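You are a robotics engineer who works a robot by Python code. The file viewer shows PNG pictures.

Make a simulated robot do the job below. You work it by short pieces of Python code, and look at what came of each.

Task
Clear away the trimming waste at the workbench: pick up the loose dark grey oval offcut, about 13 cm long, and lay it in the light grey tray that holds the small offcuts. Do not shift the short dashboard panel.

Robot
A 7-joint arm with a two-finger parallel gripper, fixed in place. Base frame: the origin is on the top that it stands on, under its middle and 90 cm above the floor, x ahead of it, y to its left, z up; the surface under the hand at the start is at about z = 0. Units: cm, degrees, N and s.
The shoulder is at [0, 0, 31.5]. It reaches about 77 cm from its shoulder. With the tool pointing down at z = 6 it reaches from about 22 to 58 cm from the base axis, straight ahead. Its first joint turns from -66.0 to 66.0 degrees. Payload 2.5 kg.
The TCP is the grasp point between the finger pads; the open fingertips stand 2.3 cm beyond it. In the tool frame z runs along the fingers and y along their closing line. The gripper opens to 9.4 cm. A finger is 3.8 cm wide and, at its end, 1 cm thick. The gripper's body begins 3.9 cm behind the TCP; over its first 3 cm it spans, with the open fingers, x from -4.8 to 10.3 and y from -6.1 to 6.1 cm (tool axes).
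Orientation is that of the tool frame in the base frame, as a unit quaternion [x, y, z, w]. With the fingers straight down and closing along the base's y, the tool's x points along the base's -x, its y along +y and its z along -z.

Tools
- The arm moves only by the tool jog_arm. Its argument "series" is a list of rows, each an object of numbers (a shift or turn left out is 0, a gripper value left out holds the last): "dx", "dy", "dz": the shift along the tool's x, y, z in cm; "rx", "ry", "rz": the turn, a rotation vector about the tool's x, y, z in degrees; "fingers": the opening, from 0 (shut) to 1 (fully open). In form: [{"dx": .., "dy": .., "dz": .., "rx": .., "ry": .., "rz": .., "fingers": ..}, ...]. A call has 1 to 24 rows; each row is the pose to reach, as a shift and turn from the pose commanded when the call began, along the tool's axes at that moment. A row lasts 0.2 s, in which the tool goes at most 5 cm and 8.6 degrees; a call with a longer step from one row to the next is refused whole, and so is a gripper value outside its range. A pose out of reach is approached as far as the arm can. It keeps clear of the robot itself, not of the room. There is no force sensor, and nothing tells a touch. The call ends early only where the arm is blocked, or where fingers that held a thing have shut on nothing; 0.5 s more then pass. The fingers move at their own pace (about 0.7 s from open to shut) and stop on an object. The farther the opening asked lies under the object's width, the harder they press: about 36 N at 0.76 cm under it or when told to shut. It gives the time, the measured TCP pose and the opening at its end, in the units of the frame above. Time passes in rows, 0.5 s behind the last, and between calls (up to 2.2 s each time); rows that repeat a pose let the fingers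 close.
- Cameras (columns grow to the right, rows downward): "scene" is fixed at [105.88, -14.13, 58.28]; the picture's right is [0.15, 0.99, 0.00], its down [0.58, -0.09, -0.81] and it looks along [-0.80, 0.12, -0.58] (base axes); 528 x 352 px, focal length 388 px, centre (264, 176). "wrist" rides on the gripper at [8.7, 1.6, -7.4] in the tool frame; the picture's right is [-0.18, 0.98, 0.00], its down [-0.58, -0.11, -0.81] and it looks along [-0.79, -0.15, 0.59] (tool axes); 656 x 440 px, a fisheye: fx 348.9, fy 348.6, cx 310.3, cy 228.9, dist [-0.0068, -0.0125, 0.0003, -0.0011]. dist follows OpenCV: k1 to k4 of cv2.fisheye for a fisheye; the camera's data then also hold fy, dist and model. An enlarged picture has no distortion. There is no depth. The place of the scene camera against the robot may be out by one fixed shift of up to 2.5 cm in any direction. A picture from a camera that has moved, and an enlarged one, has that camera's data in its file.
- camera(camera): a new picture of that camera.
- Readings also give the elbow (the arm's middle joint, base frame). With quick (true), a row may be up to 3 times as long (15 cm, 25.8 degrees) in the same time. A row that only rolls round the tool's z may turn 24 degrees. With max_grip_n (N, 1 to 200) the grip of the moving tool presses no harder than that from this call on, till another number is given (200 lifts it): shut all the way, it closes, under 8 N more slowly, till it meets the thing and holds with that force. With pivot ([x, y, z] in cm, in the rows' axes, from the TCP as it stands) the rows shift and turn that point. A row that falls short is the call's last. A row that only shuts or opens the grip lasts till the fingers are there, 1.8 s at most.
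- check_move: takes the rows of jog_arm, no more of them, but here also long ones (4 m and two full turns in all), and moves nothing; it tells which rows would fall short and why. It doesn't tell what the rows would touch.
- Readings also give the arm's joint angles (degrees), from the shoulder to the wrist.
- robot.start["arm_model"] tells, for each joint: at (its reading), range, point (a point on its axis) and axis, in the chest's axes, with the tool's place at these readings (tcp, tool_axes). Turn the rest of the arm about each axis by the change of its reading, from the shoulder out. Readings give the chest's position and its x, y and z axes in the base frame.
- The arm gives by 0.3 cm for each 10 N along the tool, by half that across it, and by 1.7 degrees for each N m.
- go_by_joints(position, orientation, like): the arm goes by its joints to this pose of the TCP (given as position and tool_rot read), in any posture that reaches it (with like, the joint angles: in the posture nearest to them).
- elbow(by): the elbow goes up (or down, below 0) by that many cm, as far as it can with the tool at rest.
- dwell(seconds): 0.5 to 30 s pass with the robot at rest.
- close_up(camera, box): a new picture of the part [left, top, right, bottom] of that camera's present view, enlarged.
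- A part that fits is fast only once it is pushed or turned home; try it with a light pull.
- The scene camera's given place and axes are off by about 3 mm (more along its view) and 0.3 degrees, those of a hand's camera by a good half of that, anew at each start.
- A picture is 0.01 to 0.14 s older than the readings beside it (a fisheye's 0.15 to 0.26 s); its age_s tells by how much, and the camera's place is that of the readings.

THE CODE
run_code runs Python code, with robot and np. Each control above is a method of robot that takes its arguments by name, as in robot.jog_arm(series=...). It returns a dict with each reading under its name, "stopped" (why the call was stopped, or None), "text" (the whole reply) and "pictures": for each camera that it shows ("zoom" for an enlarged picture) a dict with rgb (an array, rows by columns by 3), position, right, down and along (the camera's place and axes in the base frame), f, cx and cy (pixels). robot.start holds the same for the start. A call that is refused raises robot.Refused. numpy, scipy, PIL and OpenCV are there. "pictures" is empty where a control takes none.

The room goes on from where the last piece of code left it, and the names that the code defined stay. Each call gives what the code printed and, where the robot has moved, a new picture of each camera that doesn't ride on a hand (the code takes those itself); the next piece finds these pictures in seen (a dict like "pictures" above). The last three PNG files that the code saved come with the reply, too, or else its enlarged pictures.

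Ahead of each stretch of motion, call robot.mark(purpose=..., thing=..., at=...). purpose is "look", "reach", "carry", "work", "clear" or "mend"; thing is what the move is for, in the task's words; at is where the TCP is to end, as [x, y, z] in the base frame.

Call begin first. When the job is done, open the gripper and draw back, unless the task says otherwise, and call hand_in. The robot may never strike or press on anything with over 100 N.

Request:
begin()

```text
The code runs in /workdir/runs/start0.
time_s: 0.0
position: [40.52, -13.47, 31.68]
tool_rot: [0.0, 1.0, 0.0, 0.0]
finger_gap: 9.4
joint angles: [18.8, 22.7, 0.5, 90.7, -0.2, 66.6, -18.2]
elbow: [13.13, -4.54, 58.1]
chest position: [0.01, 0.0, 31.49]
chest axes: [[1.0, 0.0, 0.0], [0.0, 1.0, 0.0], [0.0, 0.0, 1.0]]
at 0 s; pictures: scene
```

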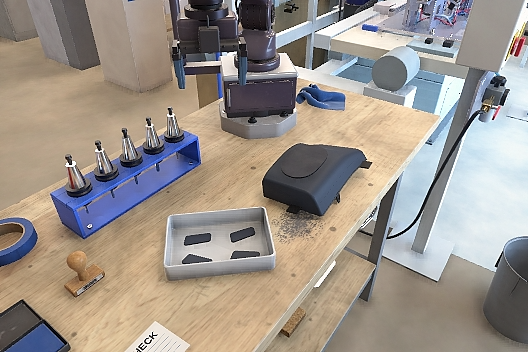

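```python
print(robot.start.keys())
print(robot.start['arm_model'])
from PIL import Image
for k,v in robot.start['pictures'].items():
    print(k,{a:b for a,b in v.items() if a!='rgb'})
r=robot.close_up(camera='scene',box=[250,130,385,220]); z1=r['pictures']['zoom']; print({a:b for a,b in z1.items() if a!='rgb'}, z1['rgb'].shape)
Image.fromarray(z1['rgb']).save('z1.png')
r=robot.close_up(camera='scene',box=[150,195,290,290]); z2=r['pictures']['zoom']
Image.fromarray(z2['rgb']).save('z2.png')
r=robot.camera(camera='wrist'); w0=r['pictures']['wrist']; print({a:b for a,b in w0.items() if a!='rgb'})
Image.fromarray(w0['rgb']).save('w0.png')
```

```text
dict_keys(['stopped', 'text', 'time_s', 'position', 'tool_rot', 'finger_gap', 'joint angles', 'elbow', 'chest position', 'chest axes', 'pictures', 'arm_model'])
{'at': [18.8, 22.66, 0.5, 90.74, -0.23, 66.58, -18.25], 'range': [[-64.0, 64.0], [-84.0, 118.0], [-147.0, 147.0], [2.0, 147.0], [-164.0, 164.0], [-115.0, 115.0], [-172.0, 172.0]], 'point': [[0.0, 0.0, -11.5], [0.0, 0.0, 0.0], [3.28, -1.12, 8.31], [13.34, -4.52, 26.63], [22.73, -7.63, 25.33], [40.51, -13.49, 17.23], [40.51, -13.49, 10.83]], 'axis': [[0.0, 0.0, -1.0], [0.3223, 0.9466, 0.0], [0.3647, -0.1242, 0.9228], [0.3147, 0.9492, 0.0034], [0.8716, -0.2875, -0.3971], [0.3132, 0.9497, -0.0003], [0.0002, -0.0004, -1.0]], 'slides': [False, False, False, False, False, False, False], 'tcp': [40.52, -13.5, 0.13], 'tool_axes': [[-1.0, 0.0001, -0.0002], [0.0001, 1.0, -0.0004], [0.0002, -0.0004, -1.0]]}
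scene {'position': array([105.88, -14.13,  58.28]), 'right': array([0.1493, 0.9888, 0.    ]), 'down': array([ 0.5781, -0.0873, -0.8113]), 'along': array([-0.8022,  0.1212, -0.5846]), 'f': 387.7, 'cx': 264.0, 'cy': 176.0, 'age_s': 0.018}
wrist {'position': array([ 31.99, -11.84,  39.19]), 'right': array([1.835e-01, 9.830e-01, 2.000e-04]), 'down': array([ 0.5802, -0.1085,  0.8072]), 'along': array([ 0.7935, -0.1479, -0.5903]), 'f': 348.9, 'cx': 310.3, 'cy': 228.9, 'fy': 348.6, 'dist': array([-0.0068, -0.0125,  0.0003, -0.0011]), 'model': 'fisheye', 'age_s': 0.22}
{'position': array([105.88, -14.13,  58.28]), 'right': array([0.1493, 0.9888, 0.    ]), 'down': array([ 0.5781, -0.0873, -0.8113]), 'along': array([-0.8022,  0.1212, -0.5846]), 'f': 1516.3, 'cx': 54.8, 'cy': 179.9, 'age_s': 0.018} (352, 528, 3)
{'position': array([ 31.99, -11.84,  39.19]), 'right': array([1.835e-01, 9.830e-01, 2.000e-04]), 'down': array([ 0.5802, -0.1085,  0.8072]), 'along': array([ 0.7935, -0.1479, -0.5903]), 'f': 348.9, 'cx': 310.3, 'cy': 228.9, 'fy': 348.6, 'dist': array([-0.0068, -0.0125,  0.0003, -0.0011]), 'model': 'fisheye', 'age_s': 0.22}
at 0 s; pictures: z1.png, z2.png, w0.png
```

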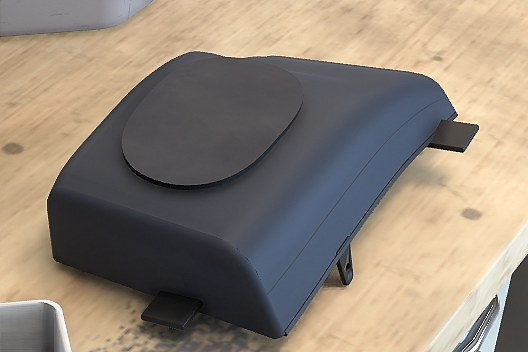

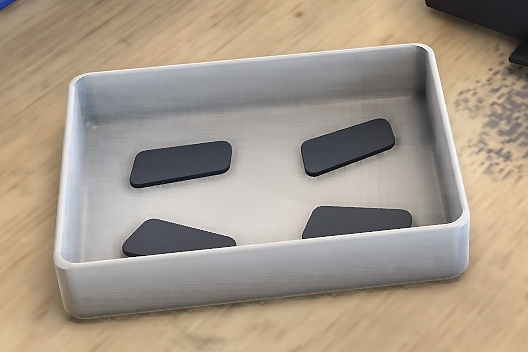

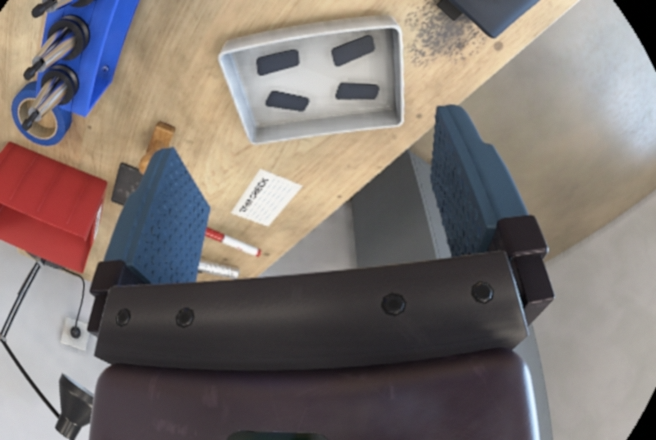

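```python
def zoom(cam,box,name=None,scale=2):
    r=robot.close_up(camera=cam,box=box); z=r['pictures']['zoom']
    if name:
        im=Image.fromarray(z['rgb']); im=im.resize((im.width*scale,im.height*scale),Image.LANCZOS); im.save(name)
    print({a:b for a,b in z.items() if a!='rgb'}, z['rgb'].shape)
    return z
z3=zoom('scene',[260,135,348,194],'z3.png')
z4=zoom('scene',[155,20,335,140],'z4.png')
z5=zoom('wrist',[200,0,430,155],'z5.png')
```

```text
{'position': array([105.88, -14.13,  58.28]), 'right': array([0.1493, 0.9888, 0.    ]), 'down': array([ 0.5781, -0.0873, -0.8113]), 'along': array([-0.8022,  0.1212, -0.5846]), 'f': 2313.0, 'cx': 25.4, 'cy': 244.6, 'age_s': 0.018} (352, 528, 3)
{'position': array([105.88, -14.13,  58.28]), 'right': array([0.1493, 0.9888, 0.    ]), 'down': array([ 0.5781, -0.0873, -0.8113]), 'along': array([-0.8022,  0.1212, -0.5846]), 'f': 1137.2, 'cx': 319.7, 'cy': 457.6, 'age_s': 0.018} (352, 528, 3)
{'position': array([ 31.99, -11.84,  39.19]), 'right': array([1.835e-01, 9.830e-01, 2.000e-04]), 'down': array([ 0.5802, -0.1085,  0.8072]), 'along': array([ 0.7935, -0.1479, -0.5903]), 'f': 800.2, 'cx': 313.0, 'cy': 742.0, 'age_s': 0.22} (656, 656, 3)
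at 0 s; pictures: z3.png, z4.png, z5.png
```

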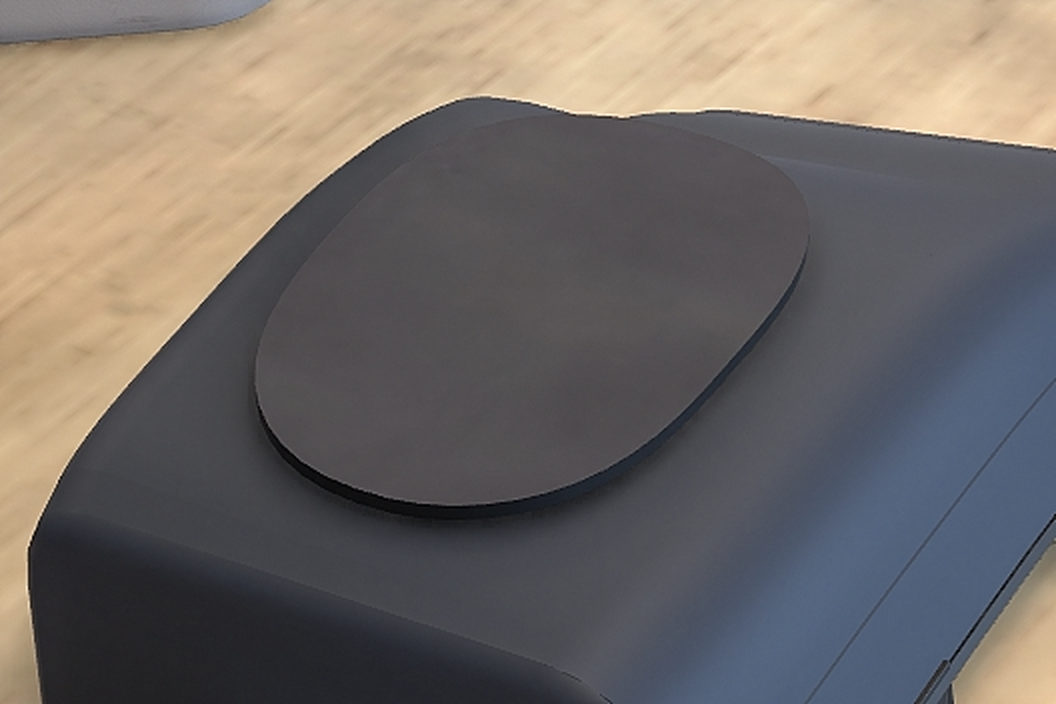

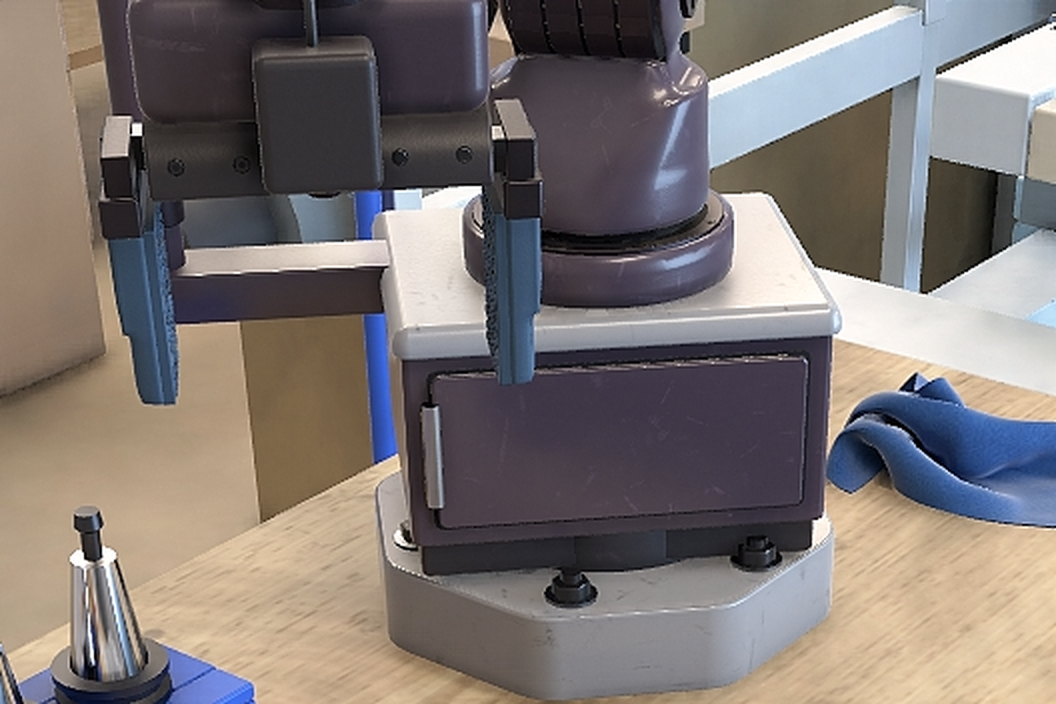

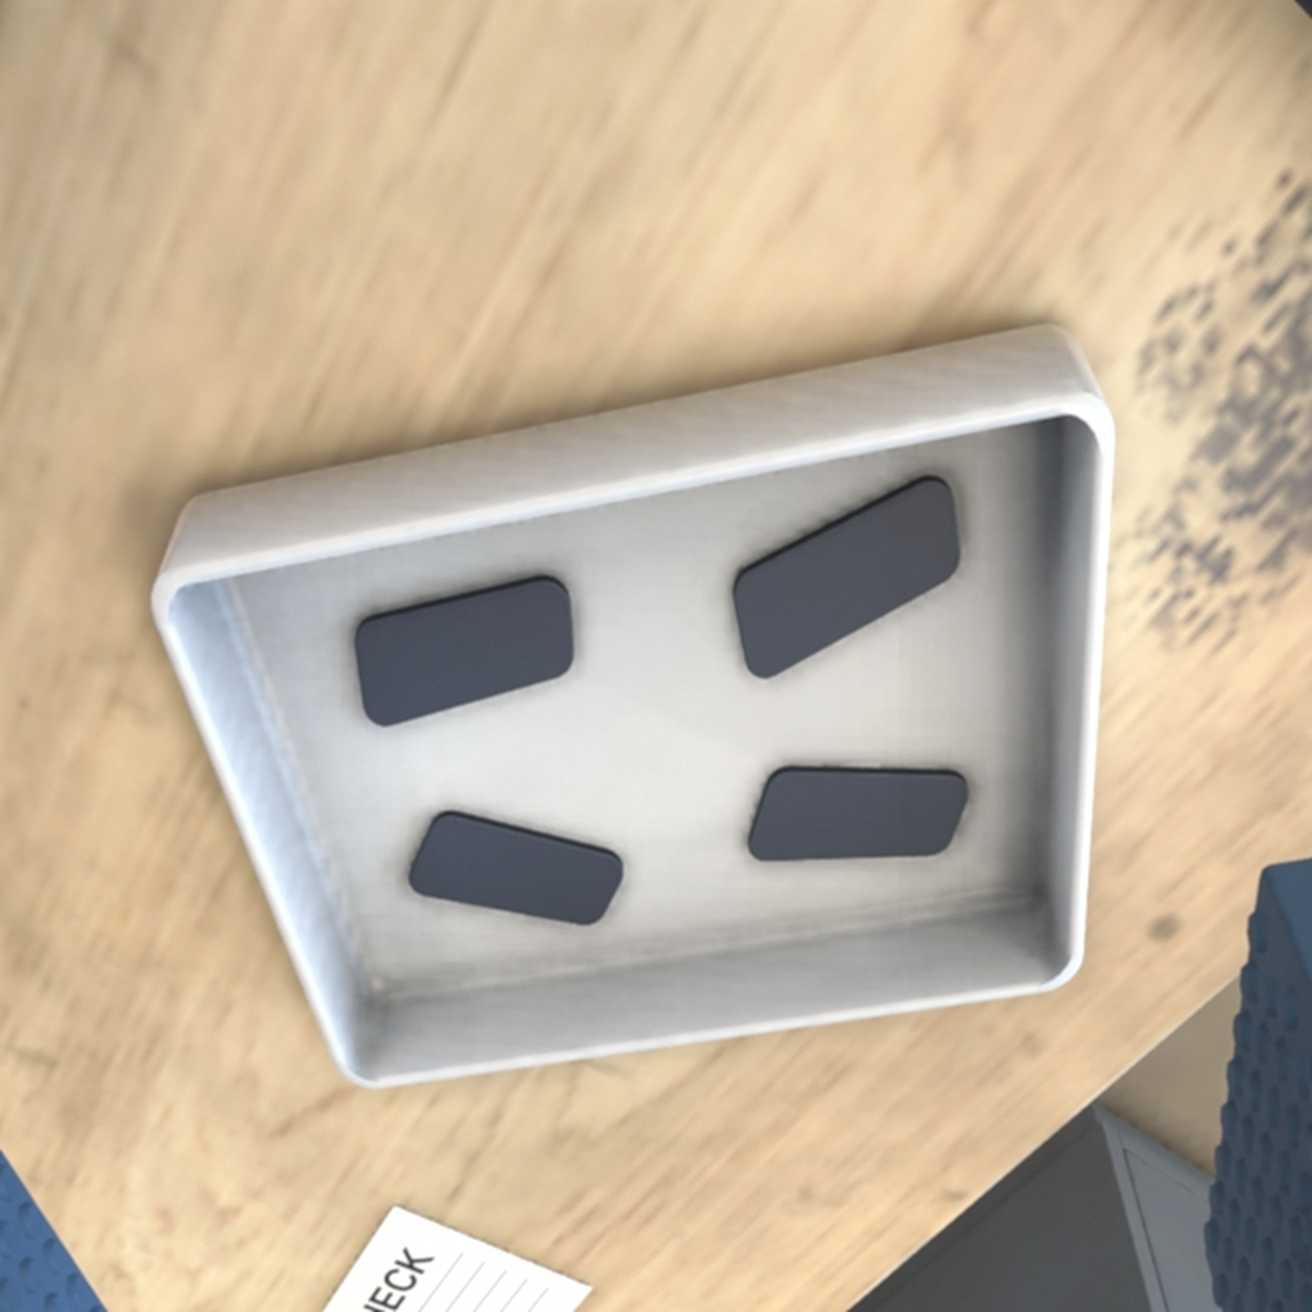

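```python
import cv2
from scipy.optimize import least_squares
from scipy.spatial.transform import Rotation as Rot
def ray(c,u,v):
    if c.get('model')=='fisheye':
        K=np.array([[c['f'],0,c['cx']],[0,c['fy'],c['cy']],[0,0,1.]])
        x,y=cv2.fisheye.undistortPoints(np.array([[[u,v]]],float),K,np.array(c['dist'],float))[0,0]
    else:
        x=(u-c['cx'])/c['f'];y=(v-c['cy'])/c['f']
    d=x*np.array(c['right'])+y*np.array(c['down'])+np.array(c['along']);return d/np.linalg.norm(d)
def proj(c,P,sh=np.zeros(3)):
    P=np.atleast_2d(P)-np.array(c['position'])-sh
    X=np.stack([P@np.array(c['right']),P@np.array(c['down']),P@np.array(c['along'])],1)
    if c.get('model')=='fisheye':
        r=np.hypot(X[:,0],X[:,1]);th=np.arctan2(r,X[:,2]);k=c['dist']
        td=th*(1+k[0]*th**2+k[1]*th**4+k[2]*th**6+k[3]*th**8)
        return np.stack([c['cx']+c['f']*td*X[:,0]/r,c['cy']+c['fy']*td*X[:,1]/r],1)
    return np.stack([c['cx']+c['f']*X[:,0]/X[:,2],c['cy']+c['f']*X[:,1]/X[:,2]],1)
def onz(c,u,v,z,sh=np.zeros(3)):
    d=ray(c,u,v);p=np.array(c['position'])+sh;return p+d*(z-p[2])/d[2]
from scipy import ndimage as ndi
def blobs(c,th=115):
    g=c['rgb'].astype(float).mean(2);l,n=ndi.label(g<th)
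    return [(np.array(ndi.center_of_mass(l==i))[::-1].round(1),(l==i).sum()) for i in range(1,n+1) if (l==i).sum()>800]
print(blobs(z2,100));print(blobs(z5,120))
for b,_ in blobs(z2,100): print('scene',b,onz(z2,*b,0.5))
for b,_ in blobs(z5,120): print('wrist',b,onz(z5,*b,0.5))
tcp=np.array(robot.start['position'])
print(proj(z4,[tcp+[0,-4.7,-2.3],tcp+[0,4.7,-2.3],tcp+[0,-5.7,-2.3],tcp+[0,5.7,-2.3]])*2)
for z in [4,6,8,10]:
    print(z,[onz(z3,u/2,v/2,z).round(1) for u,v in [(390,500),(660,118),(320,240),(740,350)]])
```

```text
[(array([490. ,  25.4]), np.int64(4267)), (array([417.5,  99.8]), np.int64(2144)), (array([346.2, 146.2]), np.int64(3245)), (array([179.9, 163.3]), np.int64(3415)), (array([353.8, 220.5]), np.int64(2596)), (array([170.6, 239.1]), np.int64(2629)), (array([252.3, 299.7]), np.int64(3130))]
[(array([276.5, 208.5]), np.int64(1884)), (array([520. , 339.3]), np.int64(5313)), (array([423.9, 284.7]), np.int64(6869)), (array([230.9, 322.7]), np.int64(5998)), (array([428.1, 405.9]), np.int64(4616)), (array([256.6, 434.2]), np.int64(4190)), (array([578.6, 585.7]), np.int64(20273)), (array([ 17.1, 628.7]), np.int64(2120))]
scene [490.   25.4] [37.3896411   0.23059716  0.5       ]
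scene [417.5  99.8] [43.5191994  -5.27553897  0.5       ]
scene [346.2 146.2] [46.75142037 -9.84562161  0.5       ]
scene [179.9 163.3] [ 46.70954387 -19.2171863    0.5       ]
scene [353.8 220.5] [ 52.43250206 -10.03044888   0.5       ]
scene [170.6 239.1] [ 52.29264773 -19.76797447   0.5       ]
scene [252.3 299.7] [ 56.99739349 -15.69858525   0.5       ]
wrist [276.5 208.5] [ 45.64598189 -15.96794579   0.5       ]
wrist [520.  339.3] [53.30539656 -5.58922966  0.5       ]
wrist [423.9 284.7] [49.92110311 -9.98786024  0.5       ]
wrist [230.9 322.7] [ 49.96071086 -19.16731228   0.5       ]
wrist [428.1 405.9] [ 55.97887463 -10.21356833   0.5       ]
wrist [256.6 434.2] [ 55.93013322 -19.37561359   0.5       ]
wrist [578.6 585.7] [70.32706892 -1.5160926   0.5       ]
wrist [ 17.1 628.7] [ 67.32140379 -39.07499057   0.5       ]
[[184.99633584 453.1192829 ]
 [494.49518568 433.97026269]
 [151.46696373 455.19378051]
 [526.82853729 431.96976413]]
4 [array([32.8,  3.8,  4. ]), array([19.3, 12.9,  4. ]), array([23.1,  4.3,  4. ]), array([28.6, 12.1,  4. ])]
6 [array([35.5,  3.1,  6. ]), array([22.5, 11.9,  6. ]), array([26.2,  3.6,  6. ]), array([31.5, 11.2,  6. ])]
8 [array([38.2,  2.5,  8. ]), array([25.7, 10.9,  8. ]), array([29.2,  2.9,  8. ]), array([34.3, 10.2,  8. ])]
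10 [array([40.9,  1.8, 10. ]), array([28.8,  9.9, 10. ]), array([32.3,  2.2, 10. ]), array([37.2,  9.2, 10. ])]
at 0 s; pictures: none, as the robot has not moved
```

```python
def stretch(c,name,lo=40,hi=130,scale=2):
    a=np.clip((c['rgb'].astype(float)-lo)/(hi-lo),0,1)*255
    im=Image.fromarray(a.astype(np.uint8)); im.resize((im.width*scale,im.height*scale),Image.LANCZOS).save(name)
stretch(z3,'z3s.png')
z6=zoom('scene',[110,190,353,352],'z6.png')
z7=zoom('wrist',[390,0,560,110],'z7.png',1)
```

```text
{'position': array([105.88, -14.13,  58.28]), 'right': array([0.1493, 0.9888, 0.    ]), 'down': array([ 0.5781, -0.0873, -0.8113]), 'along': array([-0.8022,  0.1212, -0.5846]), 'f': 842.4, 'cx': 334.6, 'cy': -30.4, 'age_s': 0.018} (352, 528, 3)
{'position': array([ 31.99, -11.84,  39.19]), 'right': array([1.835e-01, 9.830e-01, 2.000e-04]), 'down': array([ 0.5802, -0.1085,  0.8072]), 'along': array([ 0.7935, -0.1479, -0.5903]), 'f': 744.2, 'cx': -180.7, 'cy': 846.4, 'age_s': 0.22} (656, 656, 3)
at 0 s; pictures: z3s.png, z6.png, z7.png
```

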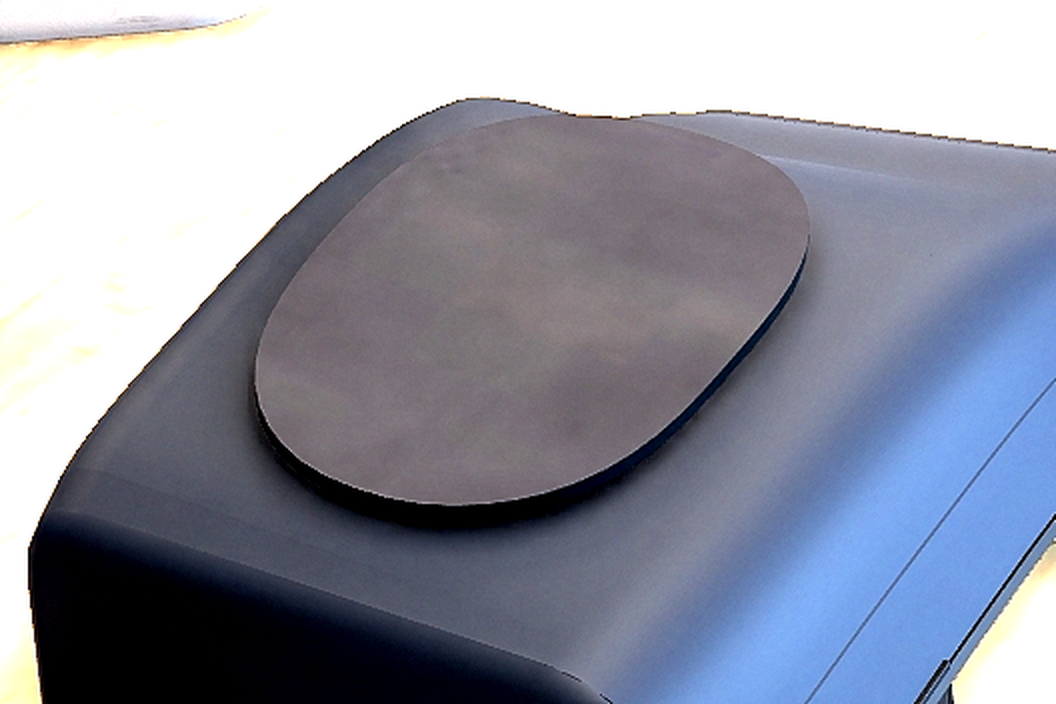

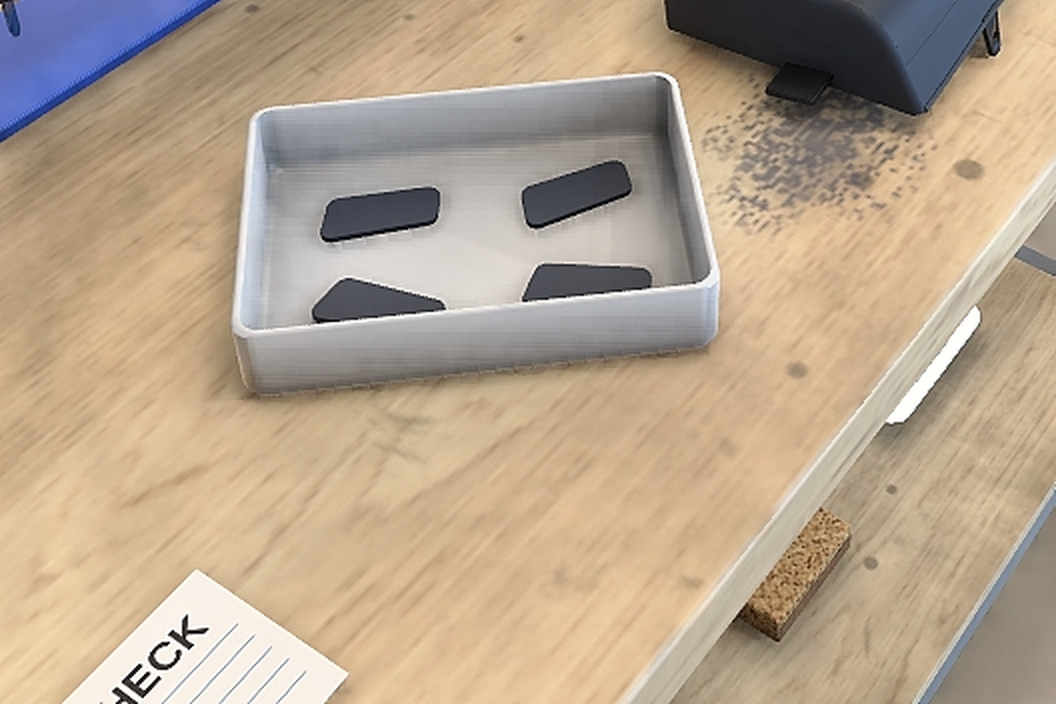

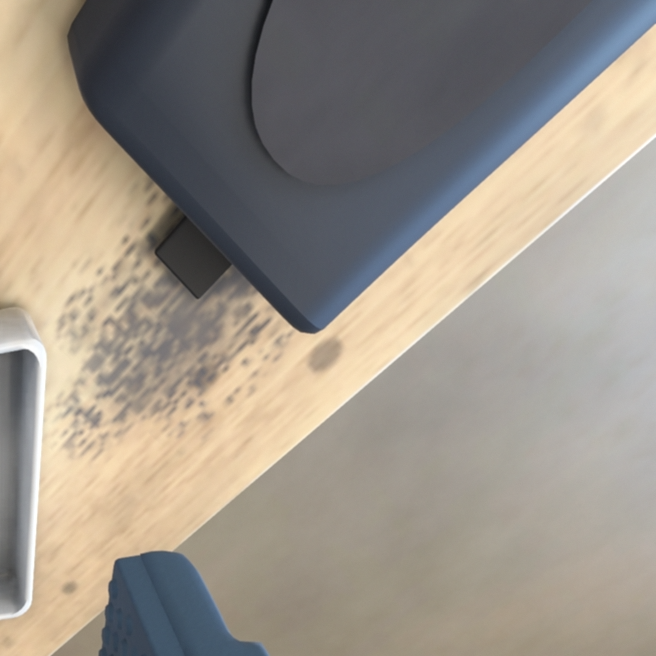

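```python
h=lambda u,v:((u+.5)/2-.5,(v+.5)/2-.5)
pairs=[(z6,h(968,168),z7,(325,354),0),(z6,h(797,370),z5,h(1164,928),0),(z6,h(197,570),z5,h(396,1206),0.05),(z6,h(347,673),z5,h(591,1288),0.05),
(z2,(346.2,146.2),z5,(423.9,284.7),.5),(z2,(179.9,163.3),z5,(230.9,322.7),.5)]
def res(sh):
    o=[]
    for a,ua,b,ub,z in pairs:
        P=onz(b,*ub,z);o+=list((proj(a,P,sh)[0]-ua)/a['f']*80)
    return o
s=least_squares(res,np.zeros(3));print(s.x,np.round(s.fun,2));SH=s.x
def tri(obs):
    A=np.zeros((3,3));b=np.zeros(3);L=[]
    for c,uv,sh in obs:
        d=ray(c,*uv);p=np.array(c['position'])+sh;M=np.eye(3)-np.outer(d,d);A+=M;b+=M@p;L.append((M,p))
    P=np.linalg.solve(A,b);return P.round(2),[round(np.linalg.norm(M@(P-p)),2) for M,p in L]
O=np.zeros(3)
print('tab',tri([(z6,h(767,90),SH),(z7,(156,251),O)]),tri([(z6,h(812,101),SH),(z7,(198,298),O)]))
for a,b in [((257,113),(163,585)),((672,75),(1100,407)),((714,281),(1072,980)),((239,333),(352,1078))]:
    print('tray',tri([(z6,h(*a),SH),(z5,h(*b),O)]))
cs=np.array([h(*p) for p in [(256,380),(262,412),(283,445),(320,474),(380,496),(450,505),(520,499),(590,476),(650,439),(700,393),(750,337),(790,284),(808,240),(803,200),(770,162),(720,138),(660,122),(540,116),(480,127),(420,155),(370,192),(320,245),(280,298),(262,340)]])
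cw=np.array([(272,2),(259,40),(252,90),(258,135),(280,167),(320,185),(365,180),(400,164)])
def model(p,t):
    cx,cy,cz,yaw,pit,rol,a,b,n=p
    R=Rot.from_euler('ZYX',[yaw,pit,rol],degrees=True).as_matrix()
    x=a*np.sign(np.cos(t))*abs(np.cos(t))**(2/n);y=b*np.sign(np.sin(t))*abs(np.sin(t))**(2/n)
    return np.array([cx,cy,cz])+np.outer(x,R[:,0])+np.outer(y,R[:,1])
def cres(p,c,pts,sh):
    R=Rot.from_euler('ZYX',p[3:6],degrees=True).as_matrix();C=np.array(p[:3]);o=[]
    q=np.array(c['position'])+sh
    for u,v in pts:
        d=ray(c,u,v);P=q+d*((C-q)@R[:,2])/(d@R[:,2]);x,y,_=R.T@(P-C)
        k=(abs(x/p[6])**p[8]+abs(y/p[7])**p[8])**(1/p[8]);o.append(np.hypot(x,y)*(1-1/k))
    return o
f=least_squares(lambda p:cres(p,z3,cs,SH)+cres(p,z7,cw,O)+[.05*(p[6]-6.5)],[35,7,8,-25,0,0,6.5,4,2.5]);print(f.x.round(2),np.round(f.fun,2))
f=least_squares(lambda p:cres(p,z3,cs,SH)+cres(p,z7,cw,O)+[p[4],p[5]],[35,7,8,-25,0,0,6.5,4,2.5]);print(f.x.round(2),np.round(f.fun,2))
```

```text
[ 1.78486296 -0.17173824 -1.50624141] [-0.15 -0.01 -0.13 -0.12  0.04  0.1   0.01  0.16  0.13 -0.13  0.1  -0.07]
tab (array([44.73,  0.09,  1.02]), [np.float64(0.08), np.float64(0.08)]) (array([46.56,  1.96,  1.62]), [np.float64(0.09), np.float64(0.09)])
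tray (array([ 46.  , -24.5 ,   3.88]), [np.float64(0.09), np.float64(0.09)])
tray (array([46.22, -5.01,  3.92]), [np.float64(0.11), np.float64(0.11)])
tray (array([59.61, -5.16,  3.93]), [np.float64(0.0), np.float64(0.0)])
tray (array([ 59.36, -24.71,   3.77]), [np.float64(0.0), np.float64(0.0)])
[ 35.77   5.85   7.96 -41.6    3.18  -0.05   6.75   4.3    2.41] [-0.13 -0.1  -0.02  0.1   0.09  0.   -0.01 -0.02 -0.07 -0.11 -0.1   0.03
  0.15  0.16  0.06 -0.07 -0.18 -0.11  0.11  0.15  0.12  0.02 -0.04 -0.11
 -0.02  0.03  0.02  0.06  0.05 -0.03 -0.01 -0.03  0.01]
[ 3.526e+01  6.020e+00  7.650e+00 -3.847e+01  1.000e-02  0.000e+00
  7.280e+00  4.320e+00  2.430e+00] [-0.13 -0.1  -0.03  0.12  0.14  0.04 -0.01 -0.05 -0.11 -0.14 -0.09  0.04
  0.16  0.16  0.05 -0.08 -0.15 -0.1   0.11  0.15  0.12  0.03 -0.02 -0.1
 -0.04  0.02  0.01  0.01  0.02 -0.06 -0.01  0.03  0.01  0.  ]
at 0 s; pictures: none, as the robot has not moved
```

```python
from scipy.spatial.transform import Slerp
R0=Rot.from_quat([0,1,0,0])
cmdP=np.array(robot.start['position'],float);cmdR=R0
def Ryaw(y,p=0,r=0): return Rot.from_euler('ZYX',[y,p,r],degrees=True)*R0
def rows_for(poses):
    out=[]
    for P,R,g in poses:
        d=cmdR.inv().apply(np.array(P)-cmdP);rv=(cmdR.inv()*R).as_rotvec(degrees=True)
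        row=dict(dx=d[0],dy=d[1],dz=d[2],rx=rv[0],ry=rv[1],rz=rv[2]);row={k:float(v) for k,v in row.items()}
        if g is not None: row['fingers']=float(g)
        out.append(row)
    return out
def ease(n): t=np.arange(1,n+1)/n;return t*t*(3-2*t)
def bez(ctrl,R,n,g=None):
    pts=[cmdP]+[np.array(c,float) for c in ctrl];sl=Slerp([0,1],Rot.concatenate([cmdR,R]));o=[]
    for s in ease(n):
        q=list(pts)
        while len(q)>1:q=[a*(1-s)+b*s for a,b in zip(q,q[1:])]
        o.append((q[0],sl(min(s,1)),g))
    return o
def go(poses,**k):
    global cmdP,cmdR
    r=robot.jog_arm(series=rows_for(poses),**k)
    cmdP=np.array(poses[-1][0],float);cmdR=poses[-1][1]
    print(r['text']);return r
R1=Ryaw(-38);P1=np.array([35.6,5.9,19.5])+3.5*R1.apply([1,0,0])
ps=bez([[35,4,29],P1],R1,11)
print(robot.check_move(series=rows_for(ps))['text'])
robot.mark(purpose='reach',thing='dark grey oval offcut',at=[35.6,5.9,10.0])
r=go(ps)
w1=robot.camera(camera='wrist')['pictures']['wrist'];Image.fromarray(w1['rgb']).resize((1312,880),Image.LANCZOS).save('w1.png')
```

```text
every row is in reach
time_s: 2.7
position: [32.8, 8.12, 19.47]
tool_rot: [0.327, 0.945, -0.002, 0.0]
finger_gap: 9.4
joint angles: [-11.5, 20.9, 2.7, 121.3, -1.9, 38.0, 53.7]
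elbow: [13.0, 2.4, 58.55]
joints allow a turn about the tool's z of: [150.0, -280.0]
chest position: [0.01, 0.0, 31.49]
chest axes: [[1.0, 0.0, 0.0], [0.0, 1.0, 0.0], [0.0, 0.0, 1.0]]
at 3 s; pictures: scene, w1.png
```

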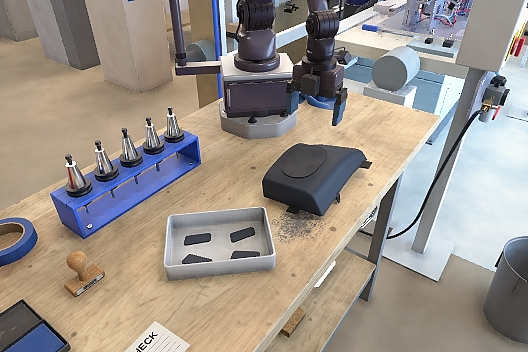

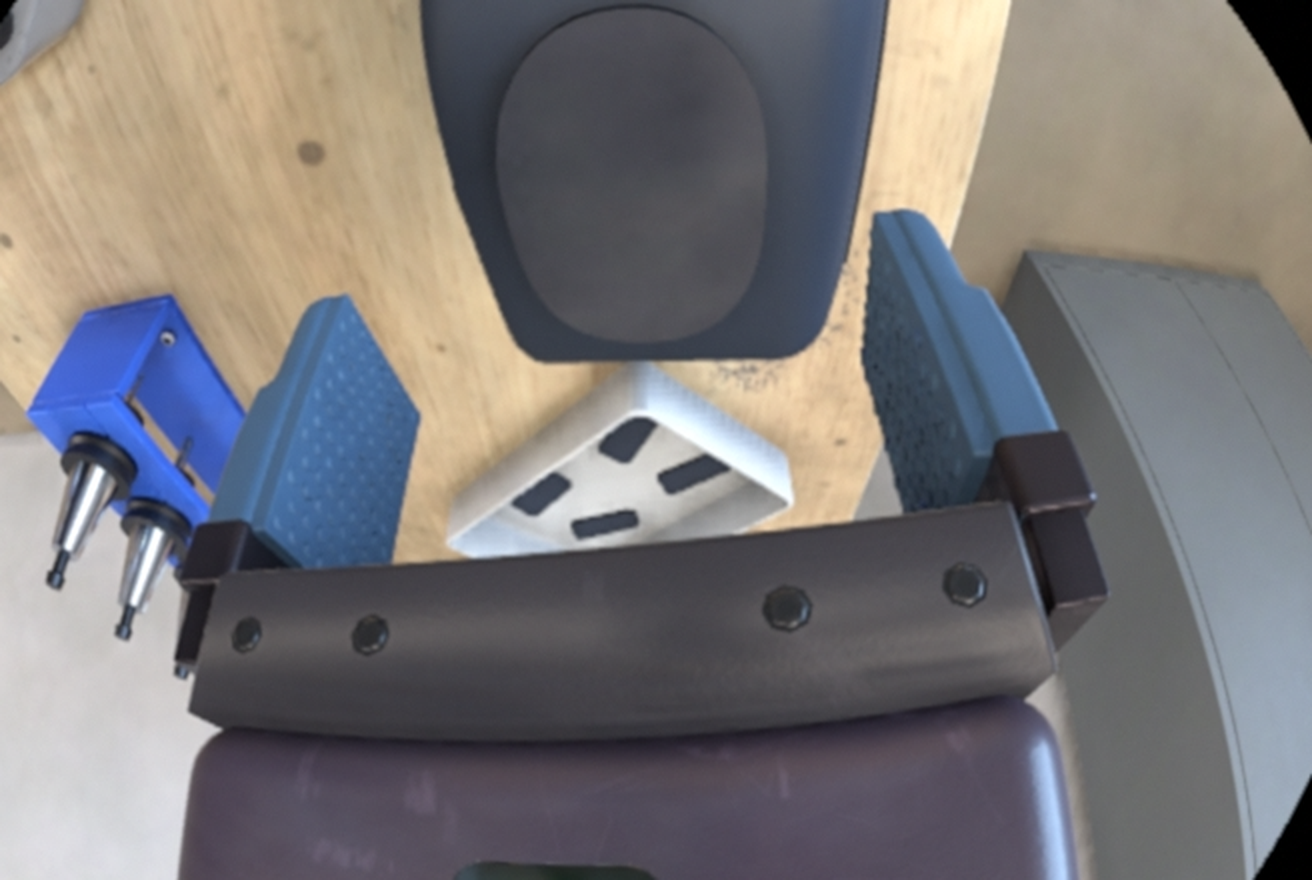

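```python
z8=zoom('wrist',[225,0,410,185],None);stretch(z8,'z8.png',30,160)
z9=zoom('wrist',[130,0,470,280],'z9.png',2)
z10=zoom('scene',[265,70,370,140],'z10.png',2)
```

```text
{'position': array([27.07, 14.77, 27.01]), 'right': array([ 0.7523,  0.6589, -0.0029]), 'down': array([ 0.3908, -0.4427,  0.807 ]), 'along': array([ 0.5304, -0.6082, -0.5905]), 'f': 965.3, 'cx': 301.9, 'cy': 777.9, 'age_s': 0.226} (656, 656, 3)
{'position': array([27.07, 14.77, 27.01]), 'right': array([ 0.7523,  0.6589, -0.0029]), 'down': array([ 0.3908, -0.4427,  0.807 ]), 'along': array([ 0.5304, -0.6082, -0.5905]), 'f': 506.3, 'cx': 352.7, 'cy': 510.8, 'age_s': 0.226} (656, 656, 3)
{'position': array([105.88, -14.13,  58.28]), 'right': array([0.1493, 0.9888, 0.    ]), 'down': array([ 0.5781, -0.0873, -0.8113]), 'along': array([-0.8022,  0.1212, -0.5846]), 'f': 1949.5, 'cx': -5.0, 'cy': 533.0, 'age_s': 0.023} (352, 528, 3)
at 3 s; pictures: z8.png, z9.png, z10.png
```

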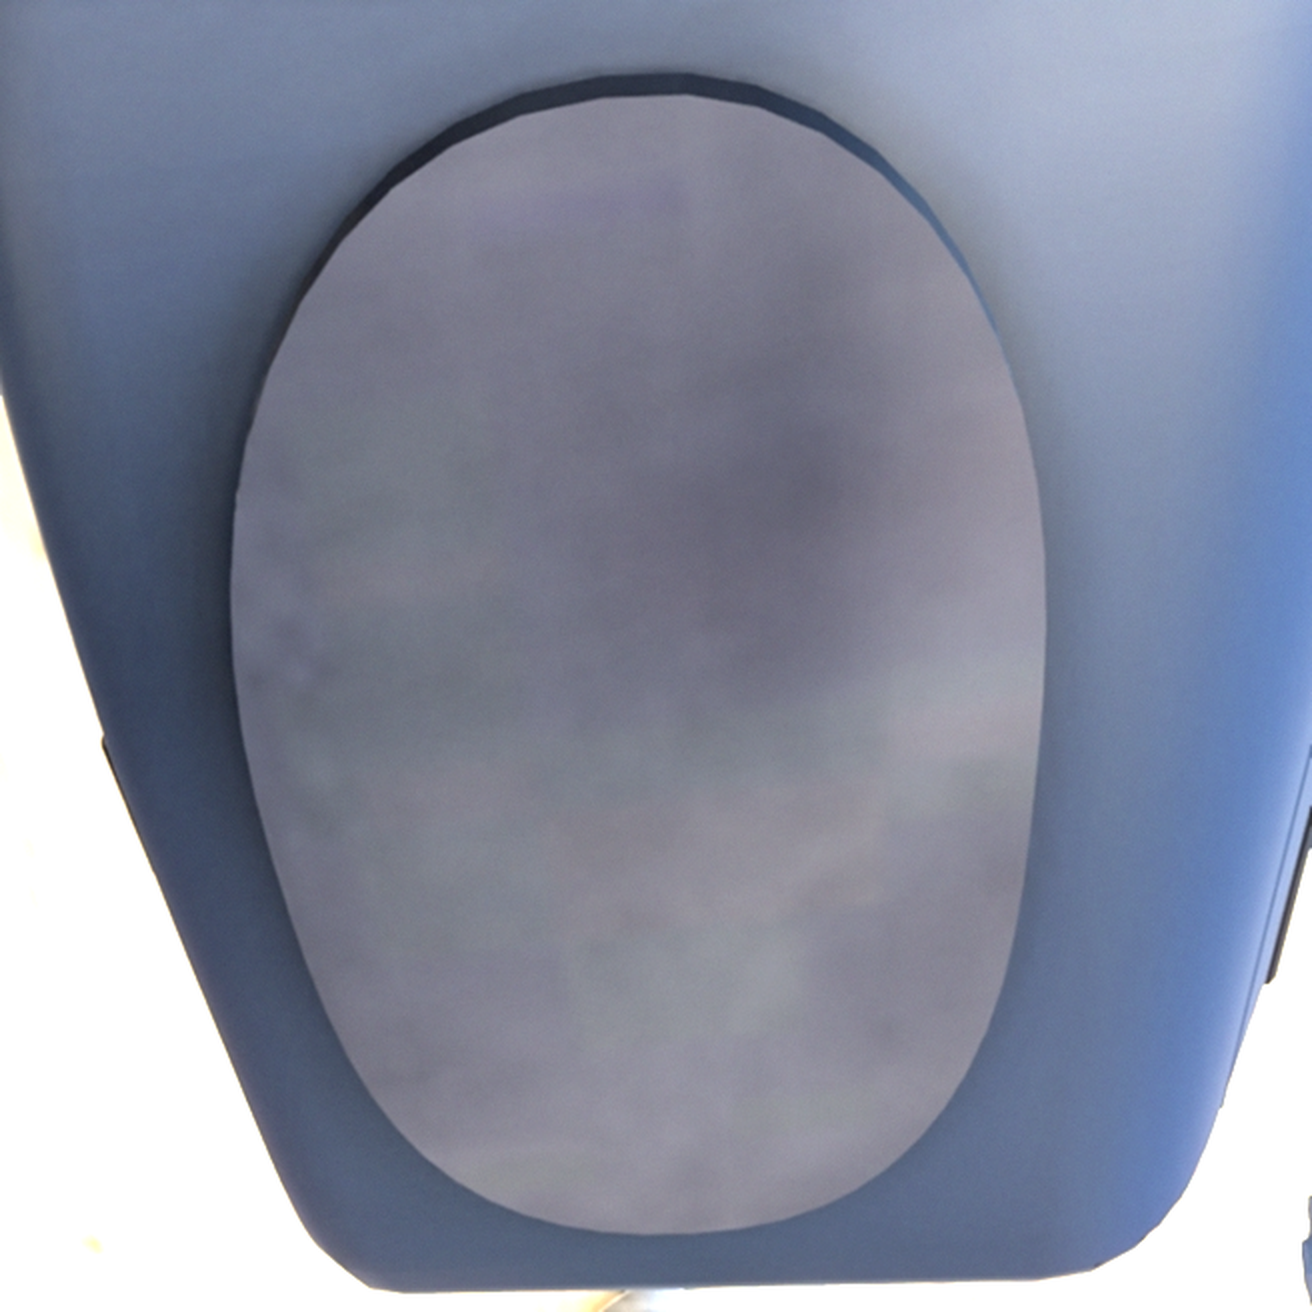

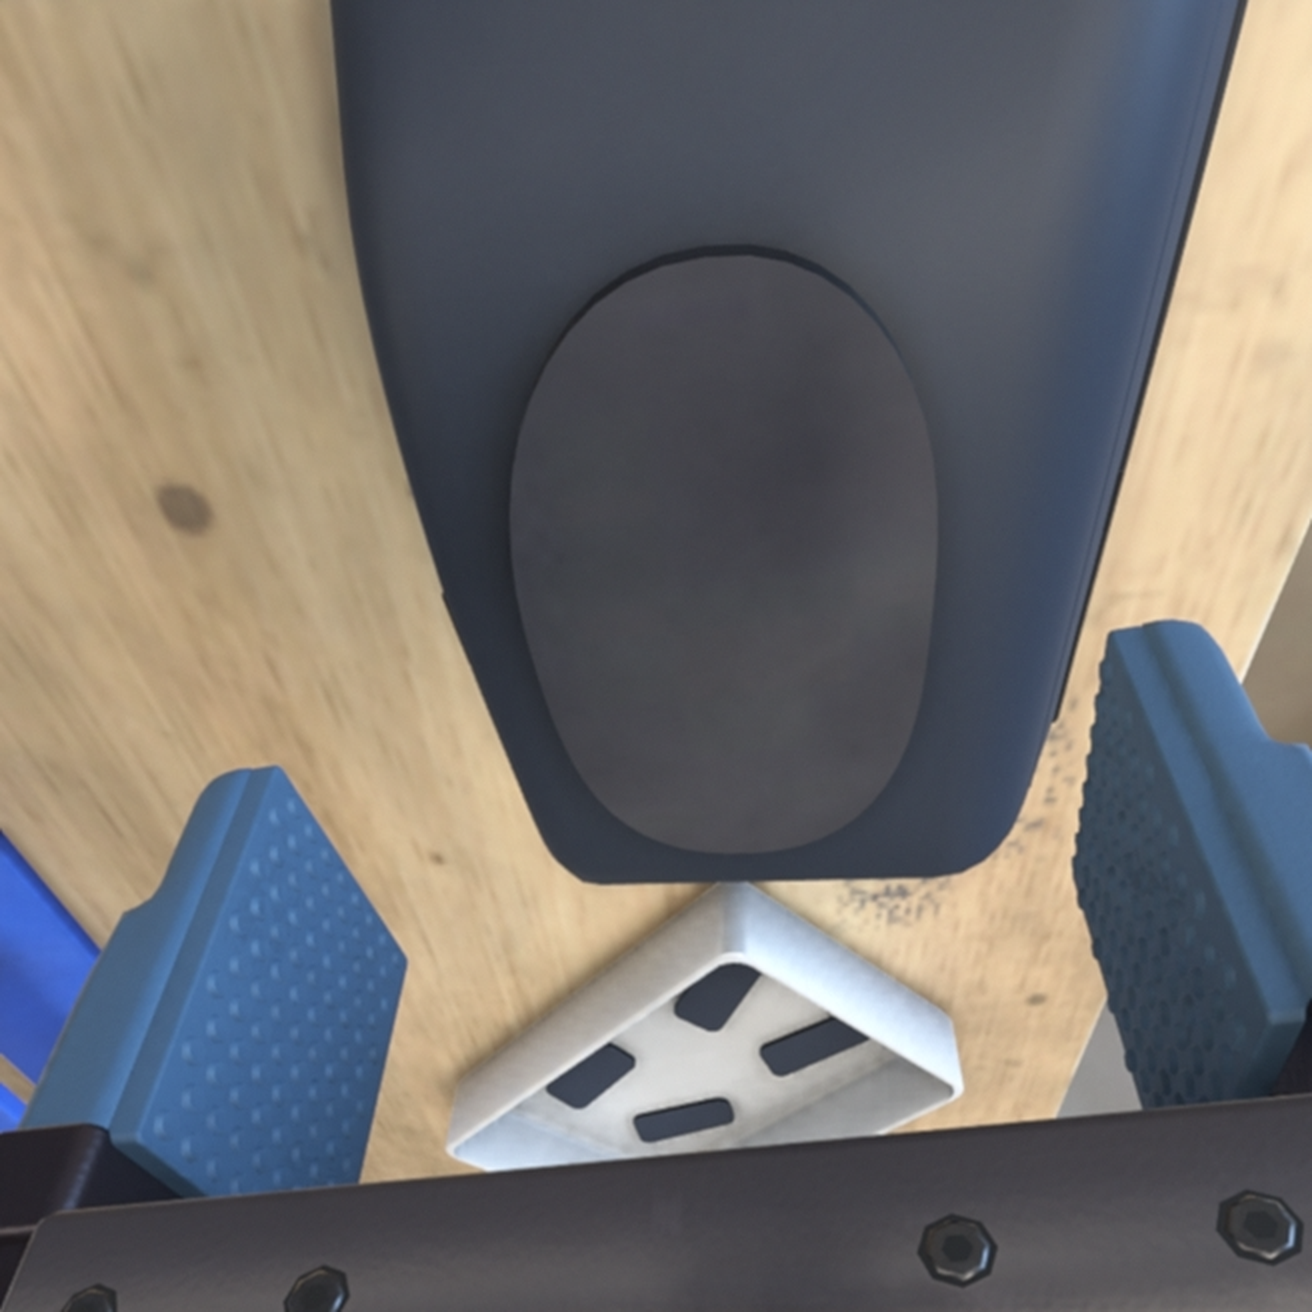

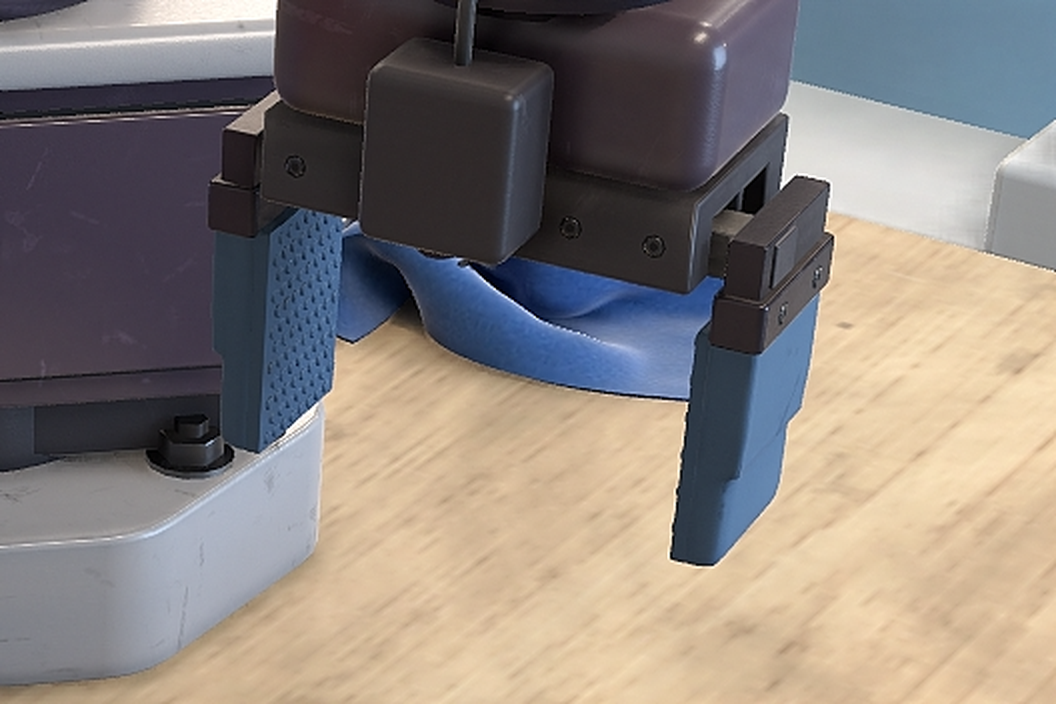

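```python
c8=np.array([h(*p) for p in [(684,94),(604,98),(524,115),(454,146),(392,189),(341,243),(300,304),(268,371),(247,441),(235,515),(231,590),(235,665),(244,738),(258,812),(280,890),(308,975),(345,1055),(385,1117),(425,1160),(490,1200),(570,1226),(655,1234),(750,1226),(830,1203),(900,1160),(950,1102),(990,1026),(1014,930),(1031,820),(1041,720),(1046,625),(1044,552),(1036,478),(1022,408),(999,340),(968,277),(929,221),(881,171),(824,133),(758,106)]])
def cres2(p,c,pts,sh):
    R=Rot.from_euler('ZYX',p[3:6],degrees=True).as_matrix();C=np.array(p[:3])
    q=R.T@(np.array(c['position'])+sh-C)
    D=np.array([ray(c,u,v) for u,v in pts])@R;z=np.zeros(len(D))
    for _ in range(5):
        P=q+D*((z-q[2])/D[:,2])[:,None];x,y=P[:,0],P[:,1];z=p[9]*(x/6.5)**2
    k=(abs(x/p[6])**p[8]+abs(y/p[7])**p[8])**(1/p[8]);return list(np.hypot(x,y)*(1-1/k))
np.set_printoptions(suppress=True,linewidth=150)
for wk in [100,0]:
    f=least_squares(lambda p:cres2(p,z3,cs,SH)+cres2(p,z7,cw,O)+cres2(p,z8,c8,O)+[wk*p[9]],[35,7,8,-45,0,0,6.5,4,2.5,0]);print(f.x.round(2),np.round(f.fun,2))
z11=zoom('scene',[200,140,380,260],'z11.png',2)
```

```text
[ 35.66   5.82   7.9  -42.49   3.19  -1.74   6.74   4.24   2.42  -0.  ] [-0.19 -0.13 -0.03  0.09  0.06 -0.03 -0.02  0.   -0.02 -0.06 -0.05  0.08  0.23  0.26  0.16  0.   -0.16 -0.17  0.03  0.08  0.06 -0.06 -0.13 -0.2
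 -0.08 -0.02  0.    0.09  0.12  0.12  0.24  0.27  0.05  0.06  0.04 -0.01 -0.05 -0.08 -0.09 -0.07 -0.04 -0.01  0.02  0.04  0.07  0.11  0.12  0.14
  0.16  0.17  0.15  0.01 -0.12 -0.13 -0.09 -0.06 -0.02 -0.05 -0.07 -0.15 -0.15 -0.13 -0.11 -0.09 -0.07 -0.05 -0.04 -0.03 -0.02 -0.01  0.01  0.03
 -0.  ]
[ 35.68   5.82   8.   -42.48   3.18  -1.73   6.75   4.22   2.43  -0.13] [-0.17 -0.12 -0.05  0.05  0.01 -0.06 -0.02  0.05  0.04  0.   -0.    0.1   0.22  0.25  0.18  0.05 -0.12 -0.17 -0.    0.03  0.01 -0.09 -0.14 -0.19
 -0.05 -0.01  0.    0.09  0.11  0.12  0.23  0.25  0.03  0.04  0.02 -0.02 -0.05 -0.08 -0.08 -0.05 -0.02  0.01  0.04  0.06  0.08  0.12  0.12  0.14
  0.15  0.16  0.15  0.02 -0.09 -0.09 -0.06 -0.04 -0.03 -0.08 -0.11 -0.18 -0.17 -0.15 -0.12 -0.1  -0.07 -0.05 -0.04 -0.04 -0.03 -0.02 -0.01  0.01
 -0.  ]
{'position': array([105.88, -14.13,  58.28]), 'right': array([0.1493, 0.9888, 0.    ]), 'down': array([ 0.5781, -0.0873, -0.8113]), 'along': array([-0.8022,  0.1212, -0.5846]), 'f': 1137.2, 'cx': 187.7, 'cy': 105.6, 'age_s': 0.023} (352, 528, 3)
at 3 s; pictures: z11.png
```

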